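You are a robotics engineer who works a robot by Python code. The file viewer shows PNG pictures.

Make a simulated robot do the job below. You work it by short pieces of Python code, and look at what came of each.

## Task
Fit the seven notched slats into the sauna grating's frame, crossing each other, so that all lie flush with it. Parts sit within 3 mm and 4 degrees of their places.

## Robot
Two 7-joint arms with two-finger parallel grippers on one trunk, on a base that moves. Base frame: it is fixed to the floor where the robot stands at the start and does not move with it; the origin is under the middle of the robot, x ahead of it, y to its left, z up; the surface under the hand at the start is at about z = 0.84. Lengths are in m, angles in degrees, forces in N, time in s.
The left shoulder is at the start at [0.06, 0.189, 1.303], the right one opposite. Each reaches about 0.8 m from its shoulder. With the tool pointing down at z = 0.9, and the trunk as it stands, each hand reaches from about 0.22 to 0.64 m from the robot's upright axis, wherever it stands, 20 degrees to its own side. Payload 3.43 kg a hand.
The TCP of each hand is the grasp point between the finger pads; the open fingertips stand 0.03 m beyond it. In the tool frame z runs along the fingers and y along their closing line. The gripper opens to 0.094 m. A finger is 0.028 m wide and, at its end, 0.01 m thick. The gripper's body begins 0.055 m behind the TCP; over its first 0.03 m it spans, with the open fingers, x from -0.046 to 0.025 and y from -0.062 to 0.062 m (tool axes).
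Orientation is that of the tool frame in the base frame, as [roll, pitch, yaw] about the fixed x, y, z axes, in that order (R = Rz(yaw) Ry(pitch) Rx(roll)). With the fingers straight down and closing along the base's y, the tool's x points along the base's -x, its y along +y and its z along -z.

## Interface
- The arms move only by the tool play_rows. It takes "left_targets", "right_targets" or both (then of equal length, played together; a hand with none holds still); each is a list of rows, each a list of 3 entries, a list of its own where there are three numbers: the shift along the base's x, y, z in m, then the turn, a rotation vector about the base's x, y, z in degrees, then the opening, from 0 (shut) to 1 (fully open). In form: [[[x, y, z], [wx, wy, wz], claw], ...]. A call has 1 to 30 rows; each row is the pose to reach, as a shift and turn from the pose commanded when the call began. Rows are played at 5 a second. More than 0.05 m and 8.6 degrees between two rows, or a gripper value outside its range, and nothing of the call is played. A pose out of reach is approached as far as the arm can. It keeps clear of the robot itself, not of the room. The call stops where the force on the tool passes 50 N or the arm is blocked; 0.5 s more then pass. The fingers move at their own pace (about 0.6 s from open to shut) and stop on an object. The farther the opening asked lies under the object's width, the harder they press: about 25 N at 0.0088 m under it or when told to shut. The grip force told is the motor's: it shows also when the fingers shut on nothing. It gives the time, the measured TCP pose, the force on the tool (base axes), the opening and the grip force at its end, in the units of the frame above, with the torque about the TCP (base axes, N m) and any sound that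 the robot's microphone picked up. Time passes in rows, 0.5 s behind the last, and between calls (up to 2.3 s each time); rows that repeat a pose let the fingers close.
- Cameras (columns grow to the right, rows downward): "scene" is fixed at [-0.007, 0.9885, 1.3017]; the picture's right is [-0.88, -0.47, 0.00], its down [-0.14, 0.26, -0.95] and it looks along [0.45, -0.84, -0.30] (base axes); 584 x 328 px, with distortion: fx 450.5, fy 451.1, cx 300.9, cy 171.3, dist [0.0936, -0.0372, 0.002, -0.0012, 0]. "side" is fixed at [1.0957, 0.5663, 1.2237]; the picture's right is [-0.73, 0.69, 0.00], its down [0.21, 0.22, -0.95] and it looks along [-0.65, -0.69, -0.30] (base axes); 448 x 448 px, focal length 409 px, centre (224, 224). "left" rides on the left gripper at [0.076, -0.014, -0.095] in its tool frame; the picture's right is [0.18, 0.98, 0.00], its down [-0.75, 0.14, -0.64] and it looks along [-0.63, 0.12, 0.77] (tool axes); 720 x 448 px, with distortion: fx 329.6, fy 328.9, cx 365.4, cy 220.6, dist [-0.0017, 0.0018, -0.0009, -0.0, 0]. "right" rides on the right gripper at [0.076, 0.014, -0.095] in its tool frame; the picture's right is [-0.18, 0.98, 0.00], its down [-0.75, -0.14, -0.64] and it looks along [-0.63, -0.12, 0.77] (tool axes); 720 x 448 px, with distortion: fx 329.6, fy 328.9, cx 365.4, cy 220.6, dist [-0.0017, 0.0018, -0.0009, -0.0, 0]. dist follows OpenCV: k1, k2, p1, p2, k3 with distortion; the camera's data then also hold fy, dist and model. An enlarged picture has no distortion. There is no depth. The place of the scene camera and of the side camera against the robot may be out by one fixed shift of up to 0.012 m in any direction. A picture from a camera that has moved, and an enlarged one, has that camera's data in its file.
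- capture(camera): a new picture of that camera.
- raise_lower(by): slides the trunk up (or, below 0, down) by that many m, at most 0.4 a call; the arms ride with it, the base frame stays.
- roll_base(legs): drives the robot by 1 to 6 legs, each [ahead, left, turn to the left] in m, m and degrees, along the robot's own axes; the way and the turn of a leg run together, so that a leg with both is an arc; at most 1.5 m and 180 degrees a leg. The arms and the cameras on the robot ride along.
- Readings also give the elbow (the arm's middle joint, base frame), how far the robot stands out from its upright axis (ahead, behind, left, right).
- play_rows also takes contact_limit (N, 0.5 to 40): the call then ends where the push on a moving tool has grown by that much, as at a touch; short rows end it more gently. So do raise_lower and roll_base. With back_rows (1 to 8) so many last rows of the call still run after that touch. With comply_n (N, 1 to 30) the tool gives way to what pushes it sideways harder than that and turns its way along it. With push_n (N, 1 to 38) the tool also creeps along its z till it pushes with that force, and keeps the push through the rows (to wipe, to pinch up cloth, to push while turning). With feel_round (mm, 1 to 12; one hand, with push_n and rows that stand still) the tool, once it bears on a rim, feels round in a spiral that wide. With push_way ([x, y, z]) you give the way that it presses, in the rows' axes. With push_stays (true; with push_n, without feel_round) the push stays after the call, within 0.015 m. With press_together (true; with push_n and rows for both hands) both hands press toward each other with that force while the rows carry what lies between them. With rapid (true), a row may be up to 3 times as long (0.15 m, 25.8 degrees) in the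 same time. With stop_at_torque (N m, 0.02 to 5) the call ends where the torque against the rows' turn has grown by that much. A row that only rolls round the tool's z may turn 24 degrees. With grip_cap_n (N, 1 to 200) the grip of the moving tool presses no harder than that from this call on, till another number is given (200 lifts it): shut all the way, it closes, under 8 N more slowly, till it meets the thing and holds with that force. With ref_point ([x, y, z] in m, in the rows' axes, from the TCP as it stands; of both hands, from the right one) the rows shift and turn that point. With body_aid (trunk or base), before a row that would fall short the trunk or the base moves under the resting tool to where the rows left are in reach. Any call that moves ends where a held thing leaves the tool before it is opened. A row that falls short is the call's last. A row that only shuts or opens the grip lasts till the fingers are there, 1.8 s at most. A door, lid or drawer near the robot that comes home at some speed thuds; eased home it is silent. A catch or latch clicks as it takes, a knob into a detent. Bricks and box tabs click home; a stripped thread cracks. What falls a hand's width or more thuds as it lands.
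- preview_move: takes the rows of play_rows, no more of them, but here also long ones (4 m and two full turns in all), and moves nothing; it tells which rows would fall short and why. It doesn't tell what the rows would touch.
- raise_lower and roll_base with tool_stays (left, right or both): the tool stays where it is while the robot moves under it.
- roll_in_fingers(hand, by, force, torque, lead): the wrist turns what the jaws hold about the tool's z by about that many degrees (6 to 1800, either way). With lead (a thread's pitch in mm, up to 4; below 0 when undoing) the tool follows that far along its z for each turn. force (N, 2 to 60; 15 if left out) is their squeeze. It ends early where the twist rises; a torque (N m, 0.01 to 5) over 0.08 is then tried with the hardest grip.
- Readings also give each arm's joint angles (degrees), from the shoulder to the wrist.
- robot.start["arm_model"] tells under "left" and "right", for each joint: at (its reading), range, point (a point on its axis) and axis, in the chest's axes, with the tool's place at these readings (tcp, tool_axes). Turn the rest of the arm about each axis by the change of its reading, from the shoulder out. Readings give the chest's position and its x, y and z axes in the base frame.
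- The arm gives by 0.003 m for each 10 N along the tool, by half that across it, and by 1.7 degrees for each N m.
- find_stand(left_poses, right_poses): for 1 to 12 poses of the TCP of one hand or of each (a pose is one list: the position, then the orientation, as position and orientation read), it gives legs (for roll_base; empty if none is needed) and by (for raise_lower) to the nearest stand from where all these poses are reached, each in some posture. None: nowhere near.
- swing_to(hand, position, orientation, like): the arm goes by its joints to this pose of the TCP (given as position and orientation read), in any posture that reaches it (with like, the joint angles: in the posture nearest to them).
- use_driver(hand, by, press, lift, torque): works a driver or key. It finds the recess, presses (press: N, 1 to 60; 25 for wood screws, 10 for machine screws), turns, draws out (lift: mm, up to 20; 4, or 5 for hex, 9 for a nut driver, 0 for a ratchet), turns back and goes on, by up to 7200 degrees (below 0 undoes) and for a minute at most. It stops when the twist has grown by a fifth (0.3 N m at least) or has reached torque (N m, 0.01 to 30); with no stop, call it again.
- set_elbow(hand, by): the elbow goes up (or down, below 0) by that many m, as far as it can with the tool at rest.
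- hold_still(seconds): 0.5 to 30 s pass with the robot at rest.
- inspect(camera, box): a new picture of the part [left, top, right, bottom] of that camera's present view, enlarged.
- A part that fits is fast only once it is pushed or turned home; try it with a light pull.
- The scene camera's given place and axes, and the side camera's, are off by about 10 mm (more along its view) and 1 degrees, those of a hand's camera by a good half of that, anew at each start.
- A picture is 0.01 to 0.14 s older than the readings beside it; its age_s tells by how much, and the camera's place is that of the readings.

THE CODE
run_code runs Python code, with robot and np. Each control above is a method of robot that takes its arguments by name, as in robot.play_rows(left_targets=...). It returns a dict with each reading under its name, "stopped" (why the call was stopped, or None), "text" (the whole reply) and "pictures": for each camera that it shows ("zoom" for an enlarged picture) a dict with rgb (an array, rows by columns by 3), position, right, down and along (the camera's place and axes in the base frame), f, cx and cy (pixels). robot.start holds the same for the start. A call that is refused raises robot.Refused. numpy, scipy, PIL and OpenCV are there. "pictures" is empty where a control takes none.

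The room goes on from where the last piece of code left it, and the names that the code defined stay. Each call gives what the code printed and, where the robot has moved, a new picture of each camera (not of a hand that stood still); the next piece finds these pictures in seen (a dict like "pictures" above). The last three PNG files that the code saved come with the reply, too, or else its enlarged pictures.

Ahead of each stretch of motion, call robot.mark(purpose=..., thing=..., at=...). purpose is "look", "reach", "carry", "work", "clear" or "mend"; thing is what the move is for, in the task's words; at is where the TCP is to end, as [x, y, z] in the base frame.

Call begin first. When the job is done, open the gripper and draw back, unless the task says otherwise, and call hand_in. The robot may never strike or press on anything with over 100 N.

Request:
begin()

```text
The code runs in /workdir/runs/start0.
clock: 0.0
left_position: [0.4057, 0.0834, 1.125]
left_orientation: [180.0, -0.2, -180.0]
left_ft_force: [0.9, -0.1, -0.1]
left_ft_torque: [0.01, -0.04, 0.03]
left_width: 0.094
left_finger_force: 0.0
left_joint angles: [-16.8, 20.9, 21.6, 106.3, 0.0, 31.2, 16.8]
left_elbow: [0.2405, 0.1354, 1.5455]
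right_position: [0.3332, -0.2456, 1.1587]
right_orientation: [180.0, -0.1, 180.0]
right_ft_force: [-0.3, -0.5, 0.3]
right_ft_torque: [-0.01, 0.02, -0.02]
right_width: 0.094
right_finger_force: 0.1
right_joint angles: [11.7, 6.6, 19.7, 125.7, 0.0, 28.0, -11.7]
right_elbow: [0.1766, -0.2139, 1.5896]
trunk travel left (down, up): [-0.875, 0.115]
robot x, y, heading: [0.0013, 0.0009, 0.0]
stands out: [0.456, 0.23, 0.27, 0.308]
chest position: [0.0, -0.0007, 1.3033]
chest axes: [[1.0, 0.0, -0.0013], [0.0, 1.0, 0.0005], [0.0013, -0.0005, 1.0]]
at 0 s; pictures: scene, right, left, side
```

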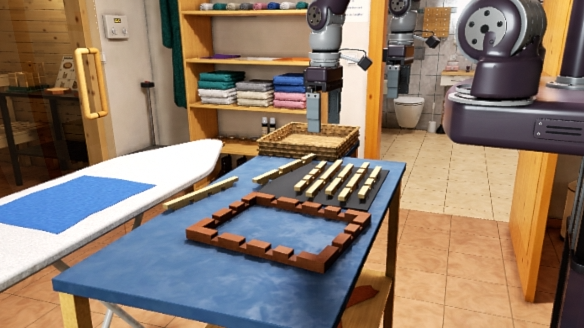

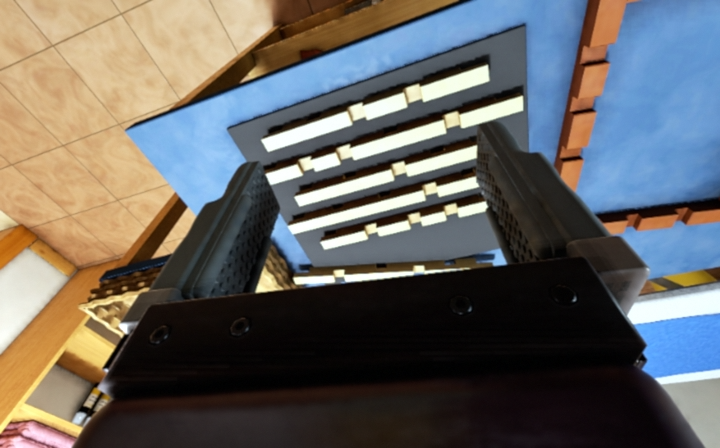

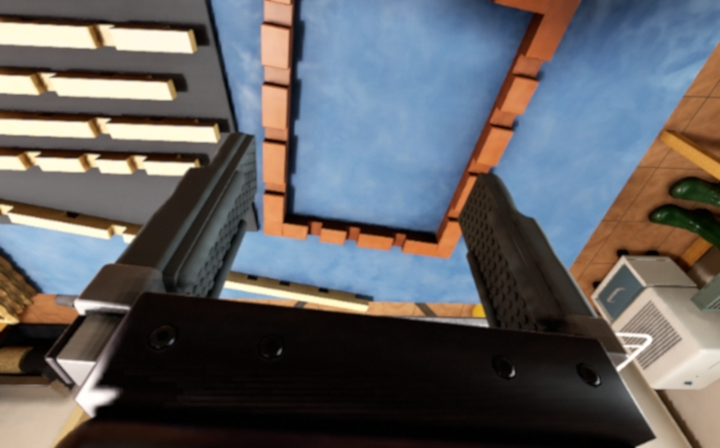

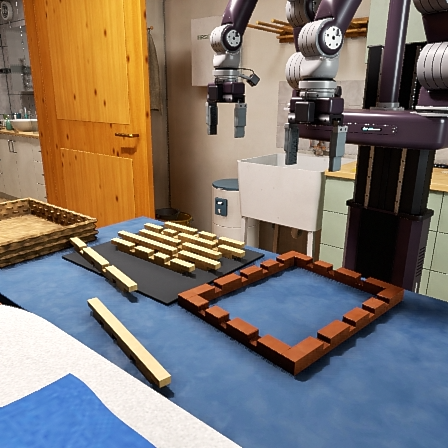

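```python
from PIL import Image
import os
print(robot.start.keys())
print(robot.start['arm_model'])
for k,p in robot.start['pictures'].items():
    print(k,{a:(b if a!='rgb' else b.shape) for a,b in p.items()})
Z={}
def insp(cam,box,name):
    r=robot.inspect(camera=cam,box=box)
    p=r['pictures']['zoom']
    Z[name]=p
    Image.fromarray(p['rgb']).save(name+'.png')
    print(name,{a:(b if a!='rgb' else b.shape) for a,b in p.items()})
    return p
insp('scene',[150,130,400,290],'sc1')
insp('side',[50,200,290,400],'sd1')
insp('side',[170,230,420,390],'sd2')
```

```text
dict_keys(['stopped', 'text', 'clock', 'left_position', 'left_orientation', 'left_ft_force', 'left_ft_torque', 'left_width', 'left_finger_force', 'left_joint angles', 'left_elbow', 'right_position', 'right_orientation', 'right_ft_force', 'right_ft_torque', 'right_width', 'right_finger_force', 'right_joint angles', 'right_elbow', 'trunk travel left (down, up)', 'robot x, y, heading', 'stands out', 'chest position', 'chest axes', 'pictures', 'arm_model'])
{'left': {'at': [-16.83, 20.87, 21.63, 106.31, -0.01, 31.17, 16.84], 'range': [[-129.0, 129.0], [-18.0, 155.0], [-26.0, 95.0], [2.0, 147.0], [-164.0, 164.0], [-115.0, 55.0], [-172.0, 172.0]], 'point': [[0.0585, 0.1894, -0.0996], [0.0583, 0.1894, 0.0004], [0.1123, 0.1731, 0.1488], [0.2393, 0.1347, 0.2426], [0.3107, 0.1131, 0.1866], [0.402, 0.0854, 0.0294], [0.4021, 0.0854, -0.0406]], 'axis': [[-0.0013, 0.0005, 1.0], [0.2896, 0.9572, -0.0001], [0.2896, 0.9572, -0.0001], [0.2896, 0.9572, -0.0001], [-0.4967, 0.1503, 0.8548], [0.2898, 0.9571, 0.0001], [-0.0015, 0.0004, 1.0]], 'slides': [False, False, False, False, False, False, False], 'tcp': [0.4023, 0.0854, -0.1756], 'tool_axes': [[-1.0, 0.0, -0.0015], [0.0, 1.0, -0.0004], [0.0015, -0.0004, -1.0]]}, 'right':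 {'at': [11.71, 6.58, 19.72, 125.68, 0.0, 28.01, -11.72], 'range': [[-129.0, 129.0], [-18.0, 155.0], [-26.0, 95.0], [2.0, 147.0], [-164.0, 164.0], [-115.0, 55.0], [-172.0, 172.0]], 'point': [[0.0585, -0.1883, -0.0994], [0.0583, -0.1882, 0.0006], [0.076, -0.1919, 0.1583], [0.1751, -0.2124, 0.2854], [0.245, -0.2269, 0.2254], [0.3298, -0.2445, 0.0631], [0.3299, -0.2445, -0.0069]], 'axis': [[0.0013, -0.0005, -1.0], [0.203, 0.9792, -0.0002], [0.203, 0.9792, -0.0002], [0.203, 0.9792, -0.0002], [0.4611, -0.0957, -0.8822], [0.203, 0.9792, -0.0002], [0.0015, -0.0005, -1.0]], 'slides': [False, False, False, False, False, False, False], 'tcp': [0.3301, -0.2446, -0.1419], 'tool_axes': [[-1.0, -0.0001, -0.0015], [-0.0001, 1.0, -0.0005], [0.0015, -0.0005, -1.0]]}}
scene {'position': array([-0.007 ,  0.9885,  1.3017]), 'right': array([-0.8817, -0.4719,  0.    ]), 'down': array([-0.1407,  0.2629, -0.9545]), 'along': array([ 0.4504, -0.8416, -0.2981]), 'f': 450.5, 'cx': 300.9, 'cy': 171.3, 'fy': 451.1, 'dist': array([ 0.0936, -0.0372,  0.002 , -0.0012,  0.    ]), 'model': 'radial', 'age_s': 0.119, 'rgb': (328, 584, 3)}
right {'position': array([ 0.2572, -0.2319,  1.2534]), 'right': array([0.1835, 0.983 , 0.002 ]), 'down': array([ 0.754 , -0.142 ,  0.6413]), 'along': array([ 0.6307, -0.1162, -0.7672]), 'f': 329.6, 'cx': 365.4, 'cy': 220.6, 'fy': 328.9, 'dist': array([-0.0017,  0.0018, -0.0009, -0.    ,  0.    ]), 'model': 'radial', 'age_s': 0.127, 'rgb': (448, 720, 3)}
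left {'position': array([0.3298, 0.0699, 1.2209]), 'right': array([-1.839e-01,  9.829e-01,  7.000e-04]), 'down': array([0.7551, 0.1408, 0.6403]), 'along': array([ 0.6292,  0.1183, -0.7681]), 'f': 329.6, 'cx': 365.4, 'cy': 220.6, 'fy': 328.9, 'dist': array([-0.0017,  0.0018, -0.0009, -0.    ,  0.    ]), 'model': 'radial', 'age_s': 0.119, 'rgb': (448, 720, 3)}
side {'position': array([1.0957, 0.5663, 1.2237]), 'right': array([-0.7277,  0.6859,  0.    ]), 'down': array([ 0.2075,  0.2201, -0.9531]), 'along': array([-0.6538, -0.6936, -0.3025]), 'f': 408.8, 'cx': 224.0, 'cy': 224.0, 'age_s': 0.117, 'rgb': (448, 448, 3)}
sc1 {'position': array([-0.007 ,  0.9885,  1.3017]), 'right': array([-0.8817, -0.4719,  0.    ]), 'down': array([-0.1407,  0.2629, -0.9545]), 'along': array([ 0.4504, -0.8416, -0.2981]), 'f': 928.9, 'cx': 344.0, 'cy': 84.9, 'age_s': 0.119, 'rgb': (327, 584, 3)}
sd1 {'position': array([1.0957, 0.5663, 1.2237]), 'right': array([-0.7277,  0.6859,  0.    ]), 'down': array([ 0.2075,  0.2201, -0.9531]), 'along': array([-0.6538, -0.6936, -0.3025]), 'f': 763.1, 'cx': 324.8, 'cy': 82.1, 'age_s': 0.117, 'rgb': (448, 448, 3)}
sd2 {'position': array([1.0957, 0.5663, 1.2237]), 'right': array([-0.7277,  0.6859,  0.    ]), 'down': array([ 0.2075,  0.2201, -0.9531]), 'along': array([-0.6538, -0.6936, -0.3025]), 'f': 732.5, 'cx': 96.8, 'cy': 69.9, 'age_s': 0.117, 'rgb': (448, 448, 3)}
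at 0 s; pictures: sc1.png, sd1.png, sd2.png
```

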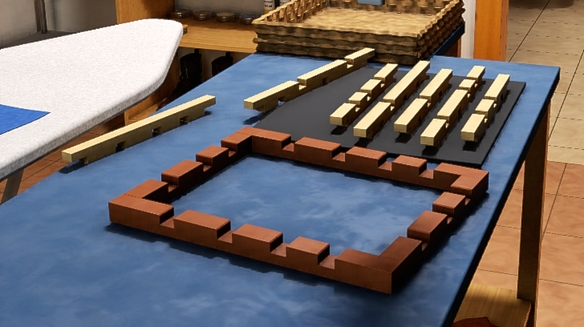

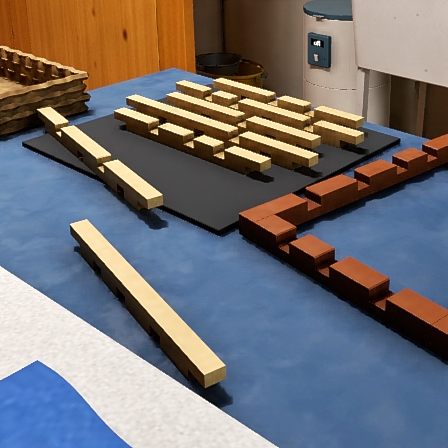

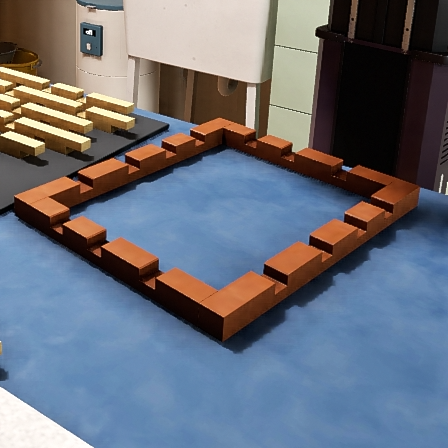

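```python
insp('scene',[280,150,390,212],'sc2')
insp('scene',[155,160,255,216],'sc3')
insp('scene',[245,145,335,195],'sc4')
```

```text
sc2 {'position': array([-0.007 ,  0.9885,  1.3017]), 'right': array([-0.8817, -0.4719,  0.    ]), 'down': array([-0.1407,  0.2629, -0.9545]), 'along': array([ 0.4504, -0.8416, -0.2981]), 'f': 2386.9, 'cx': 111.9, 'cy': 112.4, 'age_s': 0.119, 'rgb': (327, 584, 3)}
sc3 {'position': array([-0.007 ,  0.9885,  1.3017]), 'right': array([-0.8817, -0.4719,  0.    ]), 'down': array([-0.1407,  0.2629, -0.9545]), 'along': array([ 0.4504, -0.8416, -0.2981]), 'f': 2644.5, 'cx': 850.1, 'cy': 66.2, 'age_s': 0.119, 'rgb': (327, 584, 3)}
sc4 {'position': array([-0.007 ,  0.9885,  1.3017]), 'right': array([-0.8817, -0.4719,  0.    ]), 'down': array([-0.1407,  0.2629, -0.9545]), 'along': array([ 0.4504, -0.8416, -0.2981]), 'f': 2927.8, 'cx': 362.3, 'cy': 172.0, 'age_s': 0.119, 'rgb': (327, 584, 3)}
at 0 s; pictures: sc2.png, sc3.png, sc4.png
```

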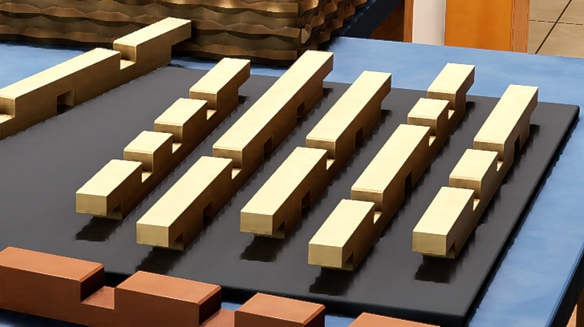

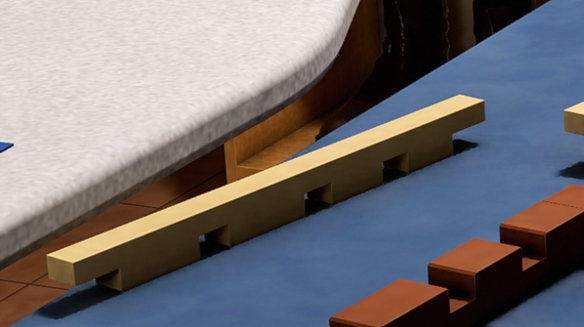

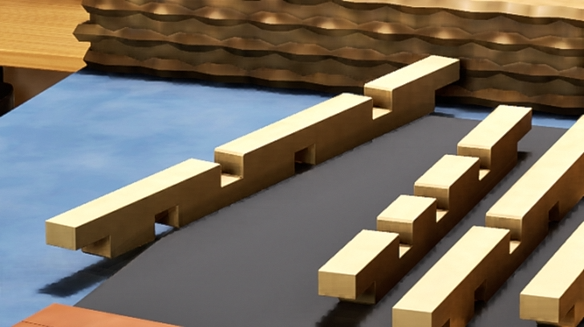

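```python
insp('side',[105,205,185,285],'sd3')
insp('side',[165,205,255,295],'sd4')
insp('side',[60,225,145,310],'sd5')
```

```text
sd3 {'position': array([1.0957, 0.5663, 1.2237]), 'right': array([-0.7277,  0.6859,  0.    ]), 'down': array([ 0.2075,  0.2201, -0.9531]), 'along': array([-0.6538, -0.6936, -0.3025]), 'f': 2289.2, 'cx': 666.4, 'cy': 106.4, 'age_s': 0.117, 'rgb': (448, 448, 3)}
sd4 {'position': array([1.0957, 0.5663, 1.2237]), 'right': array([-0.7277,  0.6859,  0.    ]), 'down': array([ 0.2075,  0.2201, -0.9531]), 'along': array([-0.6538, -0.6936, -0.3025]), 'f': 2034.9, 'cx': 293.7, 'cy': 94.6, 'age_s': 0.117, 'rgb': (448, 448, 3)}
sd5 {'position': array([1.0957, 0.5663, 1.2237]), 'right': array([-0.7277,  0.6859,  0.    ]), 'down': array([ 0.2075,  0.2201, -0.9531]), 'along': array([-0.6538, -0.6936, -0.3025]), 'f': 2154.6, 'cx': 864.4, 'cy': -5.3, 'age_s': 0.117, 'rgb': (448, 448, 3)}
at 0 s; pictures: sd3.png, sd4.png, sd5.png
```

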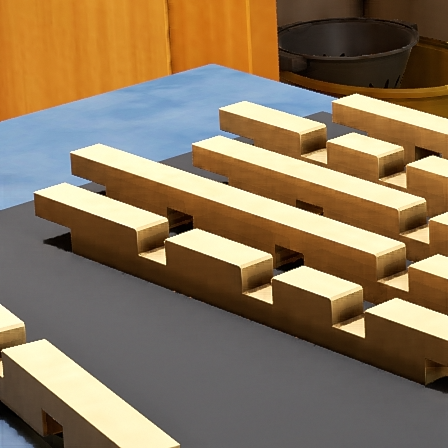

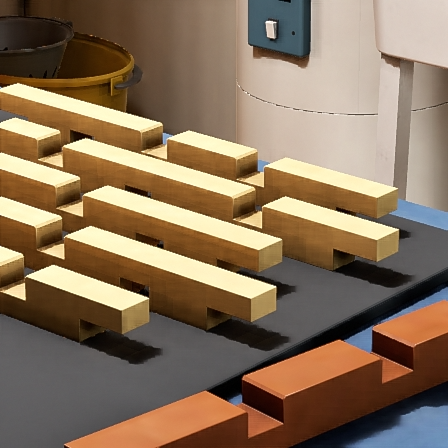

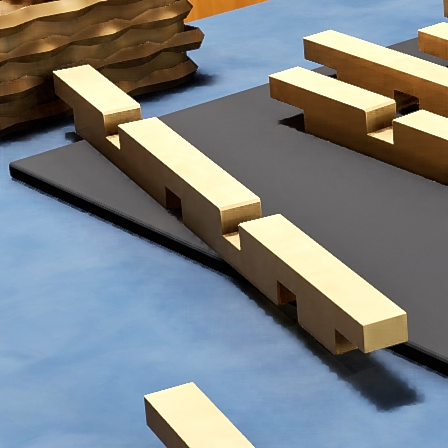

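```python
insp('right',[240,40,540,290],'r1')
insp('left',[0,0,260,260],'l1')
insp('left',[200,200,480,330],'l2')
```

```text
r1 {'position': array([ 0.2572, -0.2319,  1.2534]), 'right': array([0.1835, 0.983 , 0.002 ]), 'down': array([ 0.754 , -0.142 ,  0.6413]), 'along': array([ 0.6307, -0.1162, -0.7672]), 'f': 592.2, 'cx': 315.7, 'cy': 324.7, 'age_s': 0.127, 'rgb': (450, 720, 3)}
l1 {'position': array([0.3298, 0.0699, 1.2209]), 'right': array([-1.839e-01,  9.829e-01,  7.000e-04]), 'down': array([0.7551, 0.1408, 0.6403]), 'along': array([ 0.6292,  0.1183, -0.7681]), 'f': 569.2, 'cx': 635.0, 'cy': 381.1, 'age_s': 0.119, 'rgb': (450, 720, 3)}
l2 {'position': array([0.3298, 0.0699, 1.2209]), 'right': array([-1.839e-01,  9.829e-01,  7.000e-04]), 'down': array([0.7551, 0.1408, 0.6403]), 'along': array([ 0.6292,  0.1183, -0.7681]), 'f': 846.7, 'cx': 425.3, 'cy': 110.3, 'age_s': 0.119, 'rgb': (450, 720, 3)}
at 0 s; pictures: r1.png, l1.png, l2.png
```

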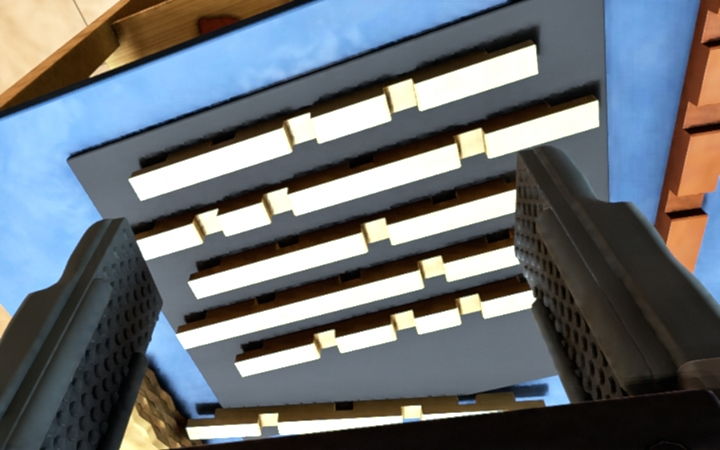

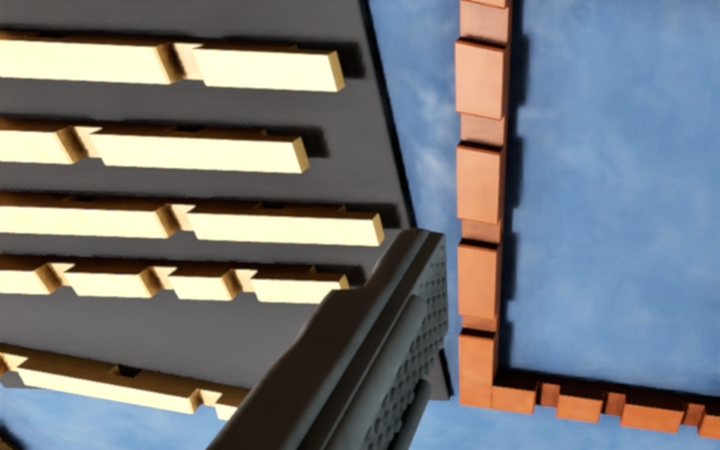

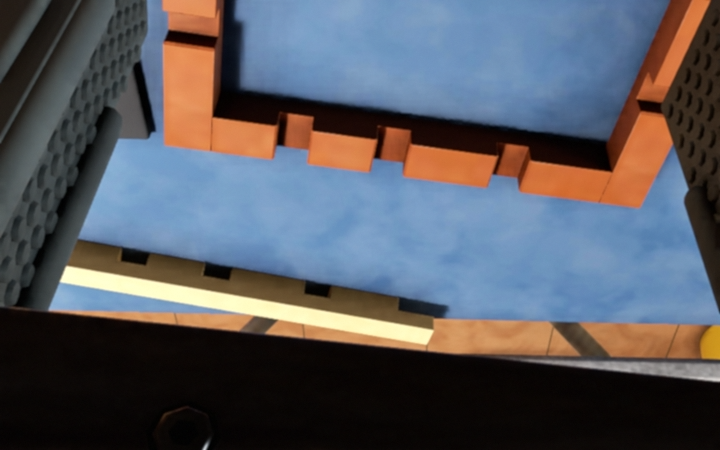

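```python
import cv2, pickle, time
def undist_pt(p, uv):
    uv=np.array(uv,float).reshape(-1,1,2)
    K=np.array([[p['f'],0,p['cx']],[0,p.get('fy',p['f']),p['cy']],[0,0,1]])
    d=np.array(p.get('dist',np.zeros(5)),float)
    return cv2.undistortPoints(uv,K,d).reshape(-1,2)
def mosaic(cam, box, zoom, base=None):
    base = base or robot.start['pictures'][cam]
    H,W=base['rgb'].shape[:2]
    tw,th=W/zoom,H/zoom
    l,t,r,b=box
    nx=max(1,int(np.ceil((r-l-tw*0.1)/(tw*0.9)))); ny=max(1,int(np.ceil((b-t-th*0.1)/(th*0.9))))
    xs=np.linspace(l,max(l,r-tw),nx); ys=np.linspace(t,max(t,b-th),ny)
    tiles=[]
    for y in ys:
        for x in xs:
            bx=[int(round(x)),int(round(y)),min(W,int(round(x+tw))),min(H,int(round(y+th)))]
            tiles.append(robot.inspect(camera=cam,box=bx)['pictures']['zoom'])
    F=float(np.median([p['f'] for p in tiles]))
    x0=min(-p['cx']/p['f'] for p in tiles); x1=max((p['rgb'].shape[1]-p['cx'])/p['f'] for p in tiles)
    y0=min(-p['cy']/p['f'] for p in tiles); y1=max((p['rgb'].shape[0]-p['cy'])/p['f'] for p in tiles)
    Wm=int((x1-x0)*F); Hm=int((y1-y0)*F); cx=-x0*F; cy=-y0*F
    acc=np.zeros((Hm,Wm,3),np.float32); ws=np.zeros((Hm,Wm),np.float32)
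    for p in tiles:
        s=F/p['f']
        M=np.array([[s,0,(0.5-p['cx'])*s+cx-0.5],[0,s,(0.5-p['cy'])*s+cy-0.5]])
        h,w=p['rgb'].shape[:2]
        wy=np.minimum(np.arange(h)+0.0,h-1-np.arange(h))[:,None]; wx=np.minimum(np.arange(w)+0.0,w-1-np.arange(w))[None,:]
        wt=(np.clip(np.minimum(wx,wy),0,30)**2).astype(np.float32)
        im=cv2.warpAffine(p['rgb'].astype(np.float32),M,(Wm,Hm),flags=cv2.INTER_CUBIC,borderMode=cv2.BORDER_REPLICATE)
        wt=cv2.warpAffine(wt,M,(Wm,Hm))
        acc+=im*wt[...,None]; ws+=wt
    out=np.clip(acc/np.maximum(ws,1e-6)[...,None],0,255).astype(np.uint8)
    p=tiles[0]
    return dict(rgb=out,f=F,cx=cx,cy=cy,position=np.array(p['position']),right=np.array(p['right']),down=np.array(p['down']),along=np.array(p['along']),cam=cam,ntiles=len(tiles))
t0=time.time()
V={}
V['scene']=mosaic('scene',[150,140,400,285],6)
V['side']=mosaic('side',[55,210,415,400],6)
print(time.time()-t0)
V['left0']=mosaic('left',[0,0,620,330],3)
V['right0']=mosaic('right',[200,0,720,310],3)
print(time.time()-t0)
for k,v in V.items(): print(k,v['rgb'].shape,v['f'],v['cx'],v['cy'],v['ntiles'])
pickle.dump(V,open('V.pkl','wb'))
for k in ['right0','scene','side','left0']: Image.fromarray(V[k]['rgb']).save('m_'+k+'.png')
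```

```text
27.35079073905945
49.48156785964966
scene (860, 1492, 3) 2692.3 898.4345977909182 186.82042982717522 9
side (1134, 2150, 3) 2441.8 1009.5 83.6 18
left0 (993, 1860, 3) 987.9 1096.2069739112778 663.0301942140401 9
right0 (933, 1560, 3) 987.9 496.5031012465795 663.0301942140401 9
at 0 s; pictures: m_right0.png, m_scene.png, m_left0.png
```

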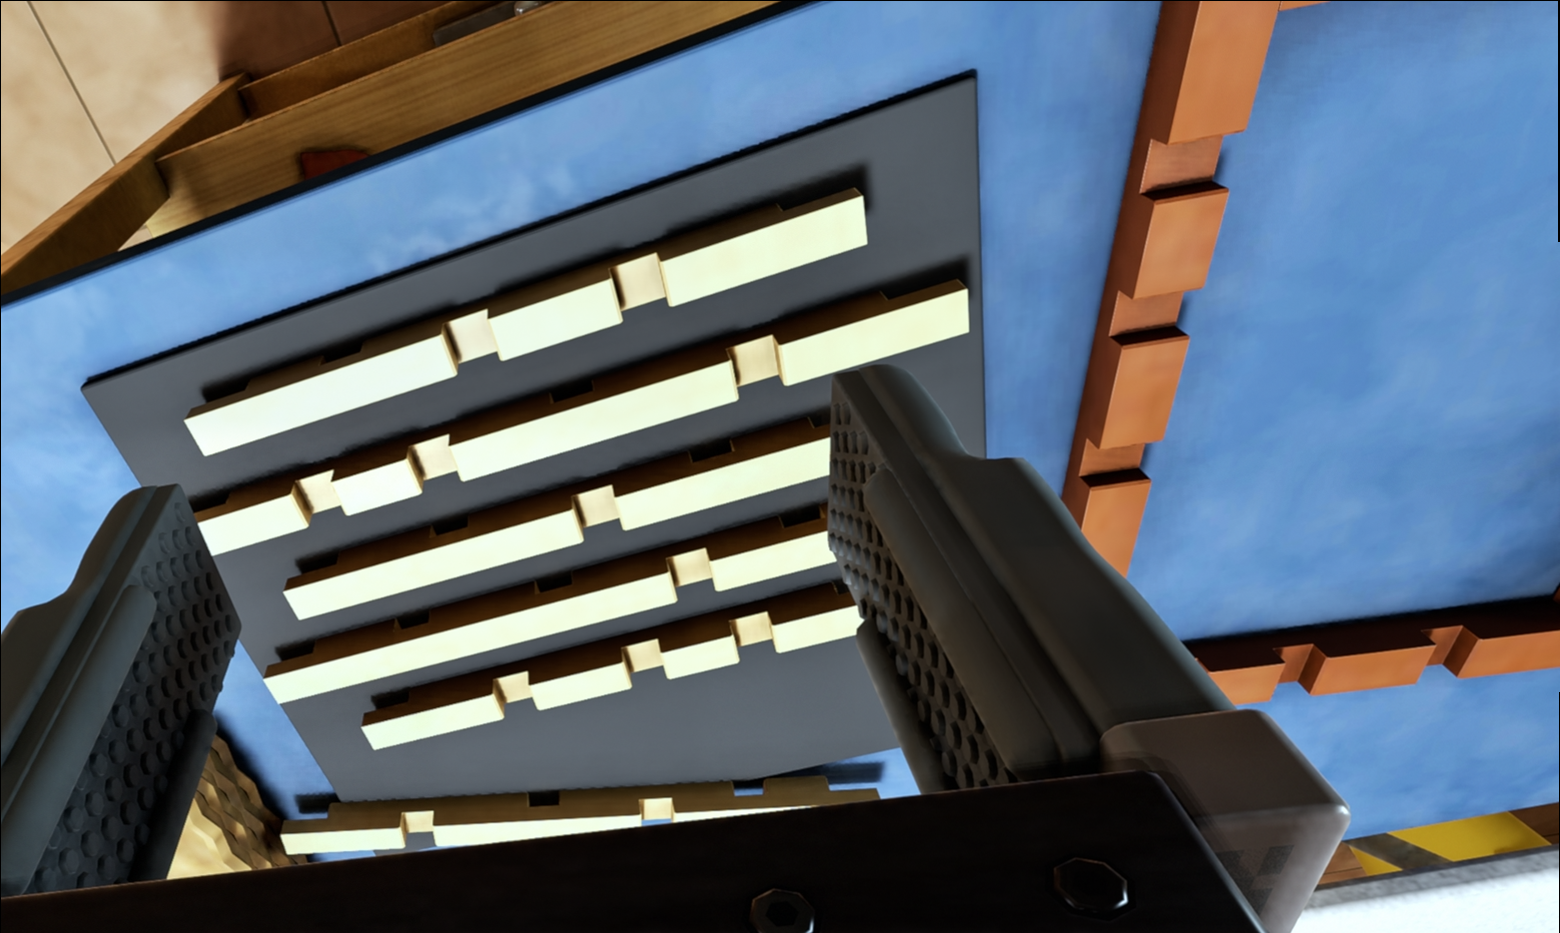

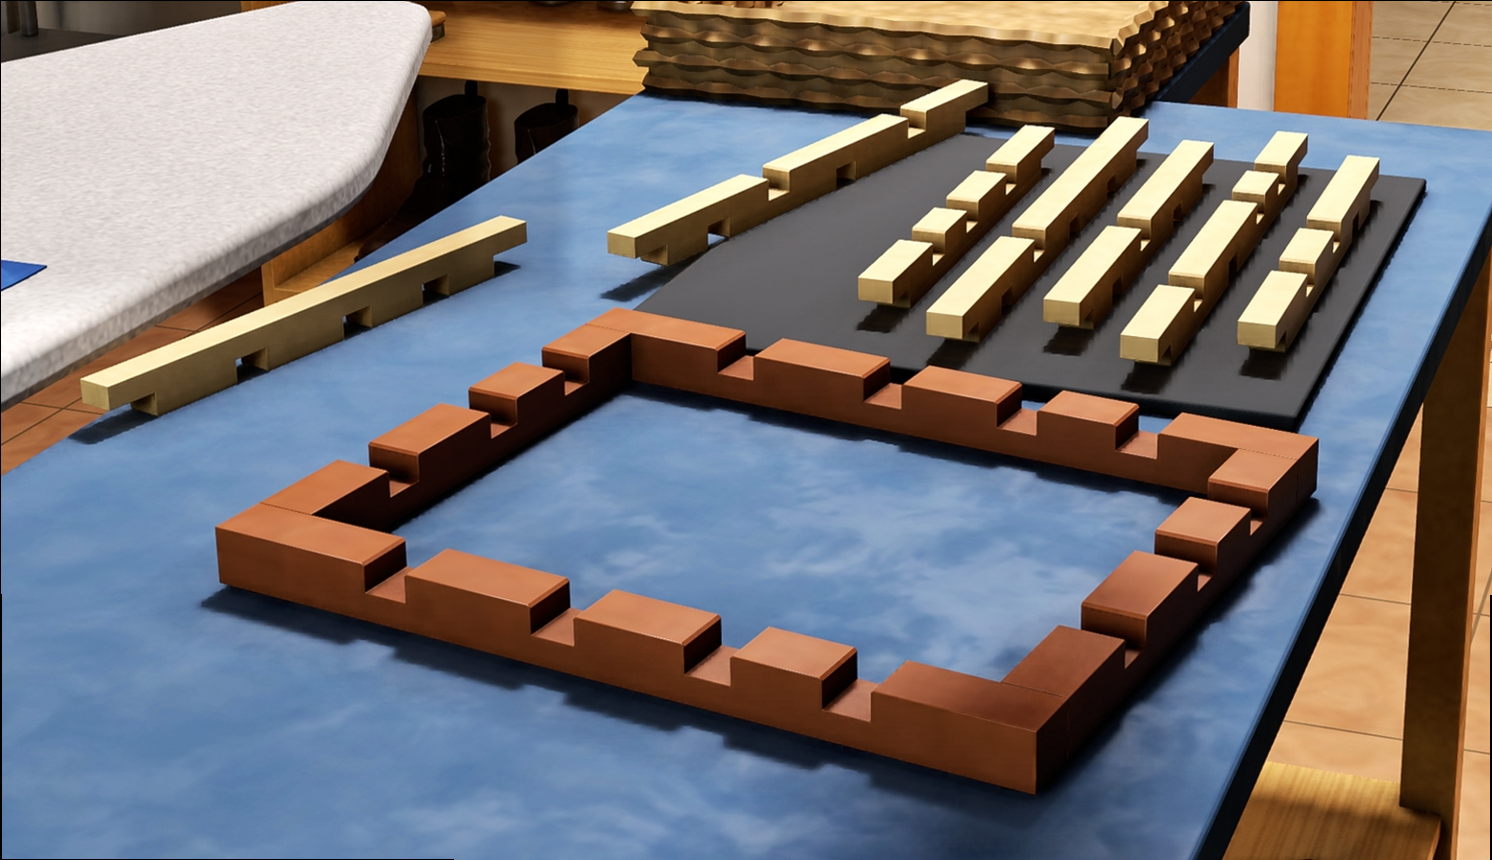

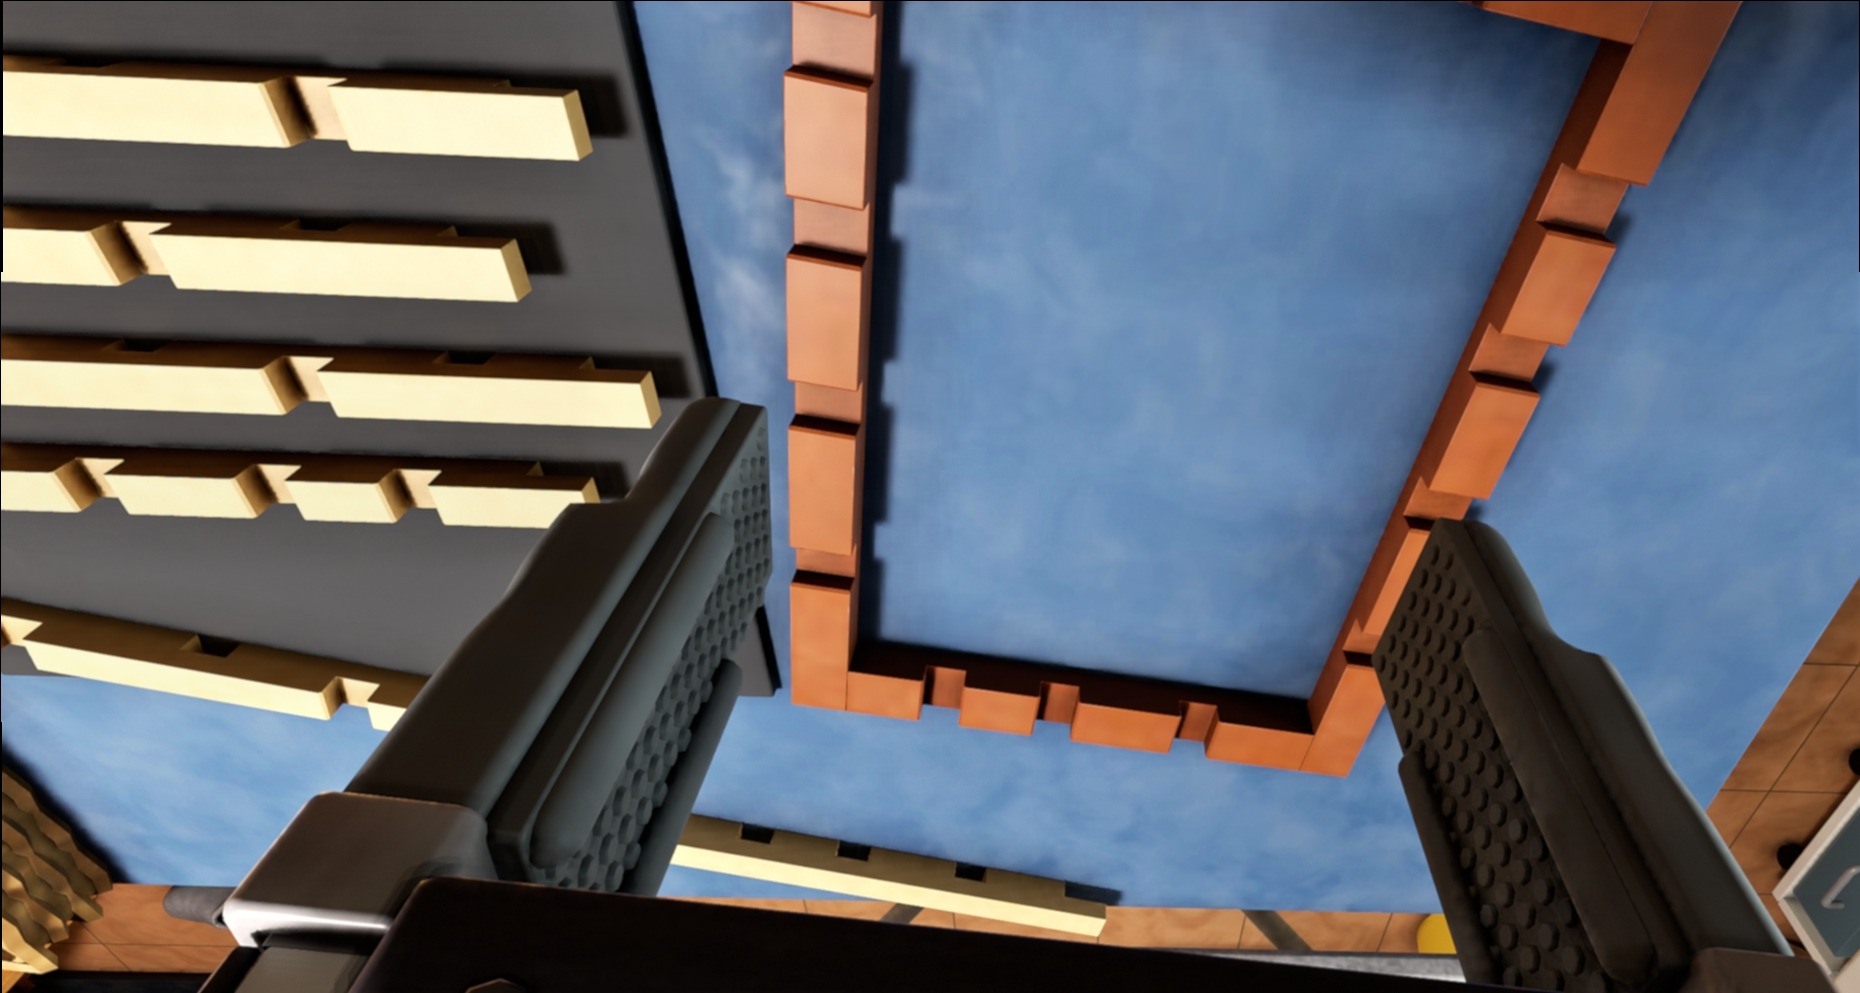

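View /workdir/runs/start0/m_side.png

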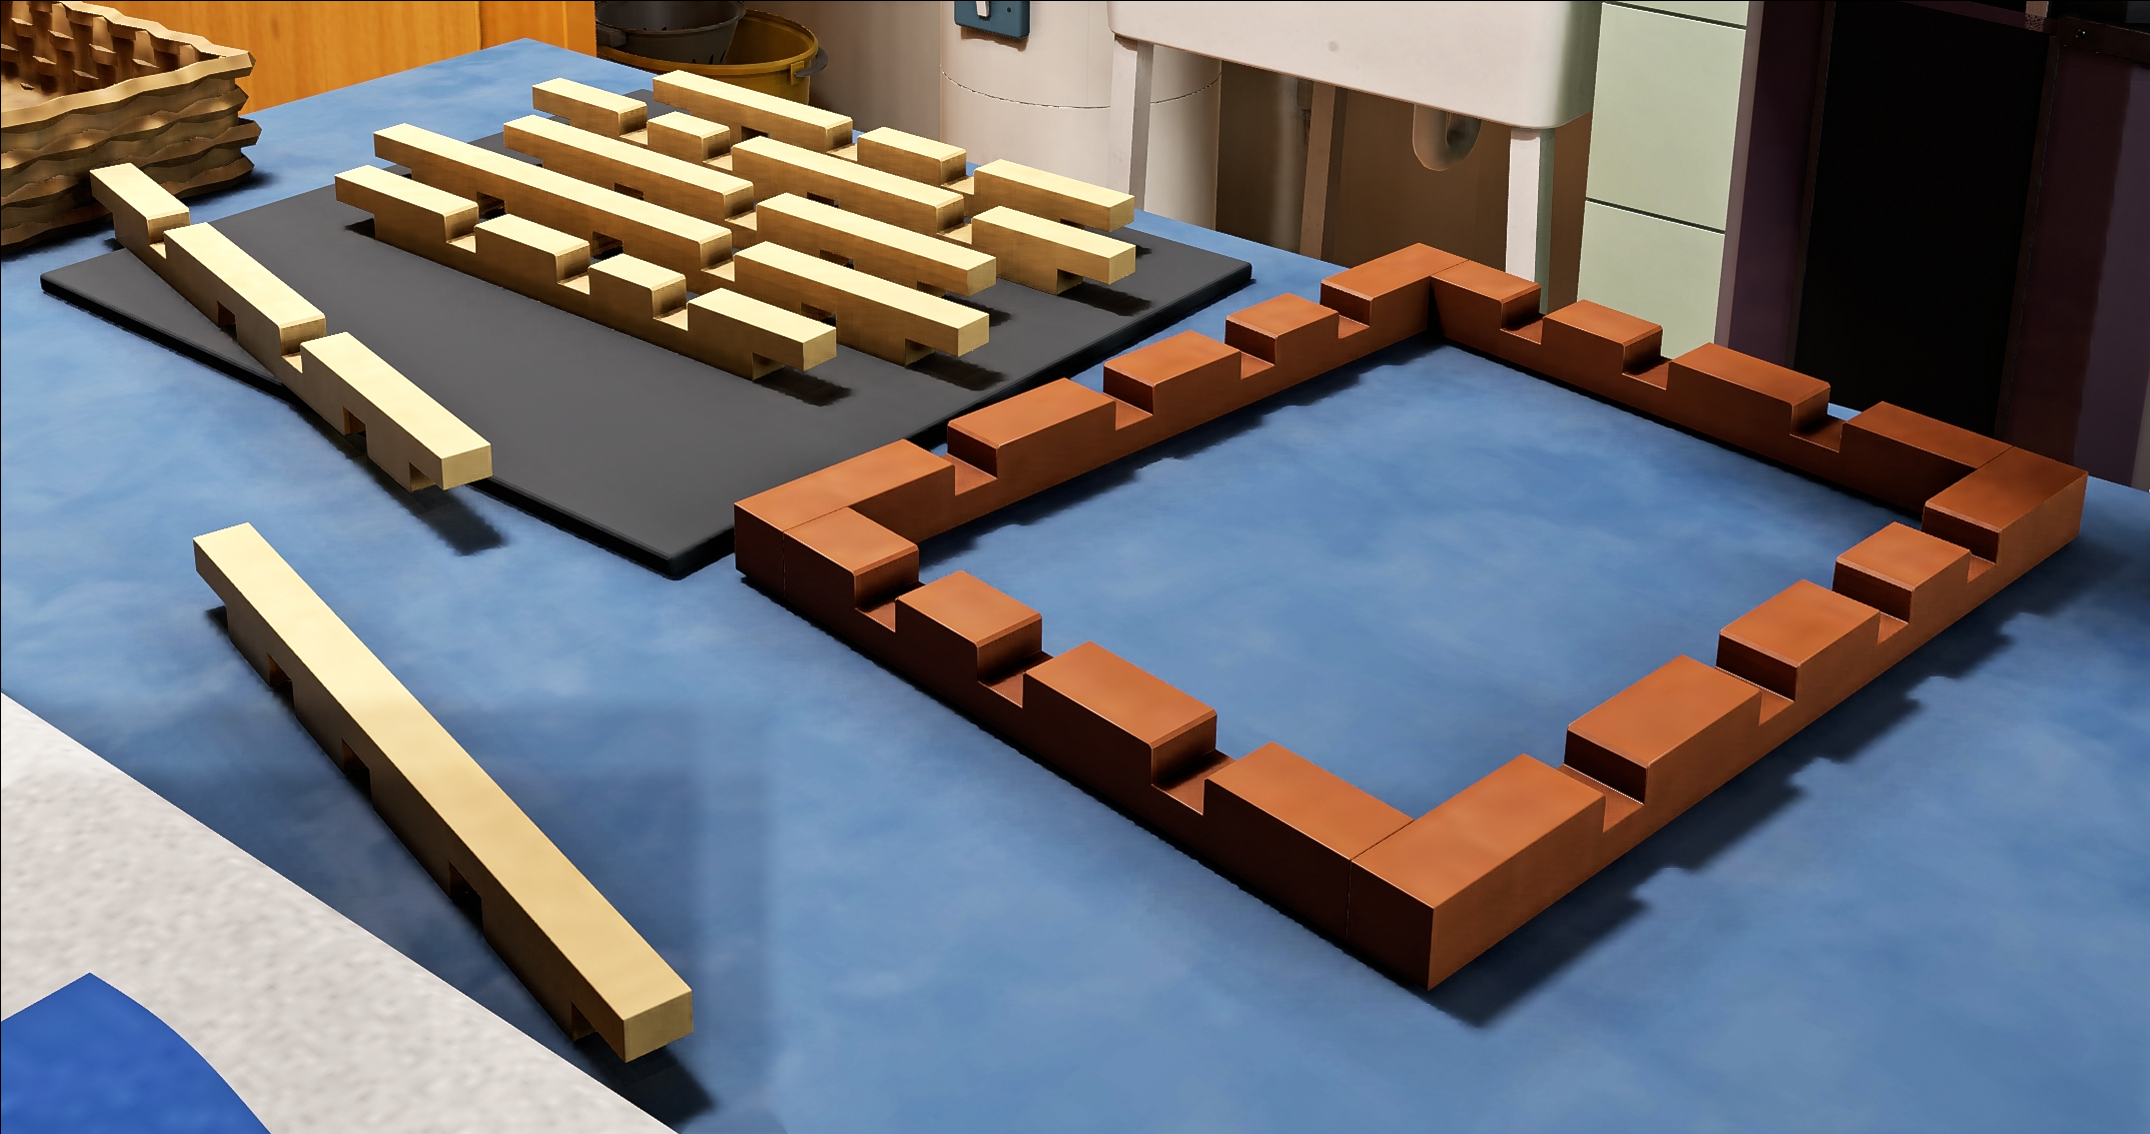

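```python
from scipy.optimize import least_squares
from scipy.spatial.transform import Rotation as Rot
def camR(v):
    R=np.stack([v['right'],v['down'],v['along']],1).astype(float)
    U,_,Vt=np.linalg.svd(R); return U@Vt
# P: dict of scalar params
def cam_pose(P,v):
    c=v['cam']; R=camR(v); 
    dt=np.array([P[c+'_t%d'%i] for i in range(3)]); dr=np.array([P[c+'_r%d'%i] for i in range(3)])
    return v['position']+R@dt, R@Rot.from_rotvec(dr).as_matrix()
def proj(P,v,X):
    C,R=cam_pose(P,v); q=(np.atleast_2d(X)-C)@R
    return np.stack([v['f']*q[:,0]/q[:,2]+v['cx'],v['f']*q[:,1]/q[:,2]+v['cy']],1)
def backp(P,v,uv,z):
    C,R=cam_pose(P,v); d=R@np.array([(uv[0]-v['cx'])/v['f'],(uv[1]-v['cy'])/v['f'],1]); return C+d*(z-C[2])/d[2]
P={}
for c in ['scene','side','left','right']:
    for i in range(3): P[c+'_t%d'%i]=0.; P[c+'_r%d'%i]=0.
P.update(zt=0.84,mat=0.006,Hf=0.024,wf=0.025,Lx=0.3,Ly=0.27,fx=0.47,fy=0.12,fa=0.,w=0.016,h=0.024,Ls=0.27,Ll=0.3)
LONG=dict(A=0,B=1,C=0,D=1,E=0,F=1,G=0)
def Rz(a): return np.array([[np.cos(a),-np.sin(a),0],[np.sin(a),np.cos(a),0],[0,0,1]])
def fr(P,u,v,z): return np.array([P['fx'],P['fy'],P['zt']])+Rz(P['fa'])@np.array([u,v,z])
def sl(P,n,s,t,z): return np.array([P[n+'x'],P[n+'y'],P['zt']+(0 if n=='G' else P['mat'])])+Rz(P[n+'a'])@np.array([s,t,z])
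obsF=[('scene',1,1,'o',1,216,527),('scene',1,1,'o',0,220,583),('scene',-1,1,'o',1,1036,730),('scene',-1,1,'o',0,1035,793),('scene',-1,-1,'o',1,1319,438),('scene',-1,-1,'o',0,1316,494),('scene',1,-1,'o',1,618,307),
('scene',1,-1,'i',1,631,334),('scene',1,1,'i',1,312,514),('scene',-1,1,'i',1,1003,681),('scene',-1,-1,'i',1,1238,448),
('side',1,1,'o',1,1433,908),('side',1,1,'o',0,1429,990),('side',1,-1,'o',1,735,503),('side',1,-1,'o',0,737,568),('side',-1,-1,'o',1,1419,243),('side',-1,1,'o',1,2088,473),('side',-1,1,'o',0,2080,533),
('side',1,1,'i',1,1415,819),('side',1,-1,'i',1,850,507),('side',-1,-1,'i',1,1432,276),('side',-1,1,'i',1,1977,469),
('left0',1,-1,'o',1,792,703),('left0',1,1,'o',1,1347,776),('left0',1,-1,'i',1,849,671),('left0',1,1,'i',1,1313,734),('left0',-1,1,'i',1,1633,44)]
# slat: (view,name,end(+y=1),xside(+x=1),u,v)
S={'scene':dict(A=[(1238,320),(1276,324),(1347,155),(1379,157)],B=[(1121,333),(1158,337),(1276,131),(1308,133)],C=[(1044,298),(1080,302),(1182,140),(1214,142)],D=[(926,311),(962,316),(1118,117),(1148,119)],E=[(858,277),(892,281),(1024,125),(1054,127)],F=[(608,233),(634,238),(962,80),(987,83)],G=[(80,380),(106,387),(501,216),(526,221)]),
'side':dict(A=[(1109,204),(1134,196),(654,76),(680,70)],B=[(1109,254),(1136,245),(532,85),(561,78)],C=[(967,267),(996,257),(504,122),(533,115)],D=[(957,325),(989,314),(374,131),(405,123)],E=[(803,339),(836,328),(335,174),(367,165)],F=[(442,459),(491,445),(90,170),(131,163)],G=[(624,1021),(692,990),(193,538),(248,523)]),
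'right0':dict(A=[(867,243),(863,195),(206,456),(185,420)],B=[(969,331),(967,288),None,None],C=[None,None,(299,619),(284,592)],D=[None,None,(279,703),(264,680)],E=[None,None,(374,749),(362,727)],F=[None,None,(287,854),(280,836)]),
'left0':dict(B=[(578,160),(563,96),None,None],C=[(516,301),(499,247),None,None],D=[(651,428),(639,379),None,None],E=[None,(582,486),None,None],G=[(1099,936),(1105,919),None,None])}
for n in 'ABCDEFG':
    q=np.array([backp(P,V['side'],uv,0.865) for uv in S['side'][n]])
    P[n+'x'],P[n+'y']=q.mean(0)[:2]; d=q[0]+q[1]-q[2]-q[3]; P[n+'a']=np.arctan2(d[1],d[0])
def res0(P):
    r=[]
    for vw,a,b,io,top,u,v in obsF:
        k=P['wf'] if io=='i' else 0
        r+=list((proj(P,V[vw],fr(P,a*(P['Lx']/2-k),b*(P['Ly']/2-k),top*P['Hf']))[0]-[u+.5,v+.5]))
    for vw in S:
        for n in S[vw]:
            L=P['Ll'] if LONG[n] else P['Ls']
            for (e,xs),uv in zip([(1,1),(1,-1),(-1,1),(-1,-1)],S[vw][n]):
                if uv is None: continue
                r+=list(proj(P,V[vw],sl(P,n,e*L/2,-xs*P['w']/2,P['h']))[0]-np.array(uv)-.5)
    return r
def priors(P):
    r=[]
    for c,st,sr in [('scene',.009,.012),('side',.009,.012),('left',.0035,.006),('right',.0035,.006)]:
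        for i in range(3): r+=[P[c+'_t%d'%i]/st,P[c+'_r%d'%i]/sr]
    return r
def fit(P,keys,fun,**kw):
    def f(x):
        Q=dict(P); Q.update(zip(keys,x)); return np.array(fun(Q))
    s=least_squares(f,[P[k] for k in keys],x_scale=0.001,**kw)
    Q=dict(P); Q.update(zip(keys,s.x)); return Q,s
P,s=fit(P,list(P),lambda Q:res0(Q)+priors(Q)+[(Q['h']-Q['Hf'])/0.001])
r=np.array(res0(P)); print('rms',r.std(),np.abs(r).max())
cov=np.linalg.inv(s.jac.T@s.jac)
for i,k in enumerate(P): print(k,round(P[k],4),'+-',round(np.sqrt(cov[i,i]),4),end=' | ')
```

```text
rms 0.9012740123029607 4.216812100792367
scene_t0 -0.0053 +- 0.0042 | scene_r0 -0.0003 +- 0.0006 | scene_t1 0.0013 +- 0.0029 | scene_r1 0.0116 +- 0.0031 | scene_t2 -0.0017 +- 0.0062 | scene_r2 0.0072 +- 0.0011 | side_t0 0.0022 +- 0.004 | side_r0 0.0028 +- 0.0006 | side_t1 -0.007 +- 0.0029 | side_r1 -0.005 +- 0.0032 | side_t2 0.0068 +- 0.0056 | side_r2 -0.0108 +- 0.0011 | left_t0 0.0022 +- 0.0025 | left_r0 -0.0039 +- 0.0017 | left_t1 -0.0027 +- 0.0024 | left_r1 -0.0009 +- 0.0031 | left_t2 0.0031 +- 0.0023 | left_r2 0.0019 +- 0.0029 | right_t0 -0.0019 +- 0.0029 | right_r0 0.0056 +- 0.0026 | right_t1 0.0033 +- 0.0025 | right_r1 0.0016 +- 0.0043 | right_t2 -0.0018 +- 0.0024 | right_r2 -0.004 +- 0.0032 | zt 0.8416 +- 0.0034 | mat 0.0079 +- 0.0003 | Hf 0.0234 +- 0.0002 | wf 0.0259 +- 0.0002 | Lx 0.3495 +- 0.0021 | Ly 0.2796 +- 0.0017 | fx 0.4964 +- 0.0026 | fy 0.1279 +- 0.0026 | fa -0.0044 +- 0.0033 | w 0.0177 +- 0.0001 | h 0.0207 +- 0.0003 | Ls 0.2798 +- 0.0017 | Ll 0.3494 +- 0.0022 | Ax 0.4074 +- 0.0026 | Ay -0.2568 +- 0.0032 | Aa 1.7118 +- 0.0034 | Bx 0.4539 +- 0.0027 | By -0.25 +- 0.0032 | Ba 1.7116 +- 0.0034 | Cx 0.5 +- 0.0027 | Cy -0.2437 +- 0.0032 | Ca 1.7118 +- 0.0034 | Dx 0.5463 +- 0.0028 | Dy -0.2369 +- 0.0032 | Da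 1.7124 +- 0.0034 | Ex 0.5925 +- 0.003 | Ey -0.2303 +- 0.0032 | Ea 1.7141 +- 0.0035 | Fx 0.7045 +- 0.0034 | Fy -0.2673 +- 0.0034 | Fa 1.4821 +- 0.0034 | Gx 0.8131 +- 0.0037 | Gy 0.0294 +- 0.0029 | Ga 1.4662 +- 0.0034 |
at 0 s; pictures: none, as the robot has not moved
```

```python
def rect(P,v,fn,s0,s1,t0,t1,res=0.00025):
    ss=np.arange(s0,s1,res); tt=np.arange(t1,t0,-res)
    o=fn(0,0); a=fn(1,0)-o; b=fn(0,1)-o
    X=o+ss[None,:,None]*a+tt[:,None,None]*b
    uv=proj(P,v,X.reshape(-1,3)).reshape(len(tt),len(ss),2).astype(np.float32)-0.5
    return cv2.remap(v['rgb'],uv[...,0],uv[...,1],cv2.INTER_CUBIC)
def gam(im,g=0.6): return (255*(im/255.)**g).astype(np.uint8)
def ruler(W,s0,res=0.00025,label=''):
    im=np.full((22,W,3),255,np.uint8)
    for mm in range(-200,201,10):
        x=int(round((mm/1000-s0)/res))
        if 0<=x<W:
            cv2.line(im,(x,12),(x,22),(0,0,0),1)
            if mm%20==0: cv2.putText(im,str(mm),(x-12,10),cv2.FONT_HERSHEY_SIMPLEX,0.38,(0,0,0),1)
    cv2.putText(im,label,(2,20),cv2.FONT_HERSHEY_SIMPLEX,0.6,(255,0,0),2)
    return im
rows=[]
for n in 'ABCDEFG':
    a=rect(P,V['side'],lambda s,z:sl(P,n,s,-P['w']/2,z),-.19,.19,-.002,.023)
    vw={'G':'scene','F':'scene'}.get(n,'right0')
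    b=rect(P,V[vw],lambda s,z:sl(P,n,s,P['w']/2,z),-.19,.19,-.002,.023)
    rows+=[ruler(a.shape[1],-.19,label=n),gam(a),gam(b)]
Image.fromarray(np.vstack(rows)).save('rect.png')
rows=[]
for nm,vw,fn in [('+y','side',lambda s,z:fr(P,s,P['Ly']/2,z)),('+y','scene',lambda s,z:fr(P,s,P['Ly']/2,z)),('-y','side',lambda s,z:fr(P,s,-P['Ly']/2+P['wf'],z)),('+x','side',lambda s,z:fr(P,P['Lx']/2,s,z)),('-x','side',lambda s,z:fr(P,-P['Lx']/2+P['wf'],s,z))]:
    a=rect(P,V[vw],fn,-.19,.19,-.002,.027); rows+=[ruler(a.shape[1],-.19,label=nm),gam(a,.5)]
Image.fromarray(np.vstack(rows)).save('rectF.png')
```

```text
at 0 s; pictures: rect.png, rectF.png
```

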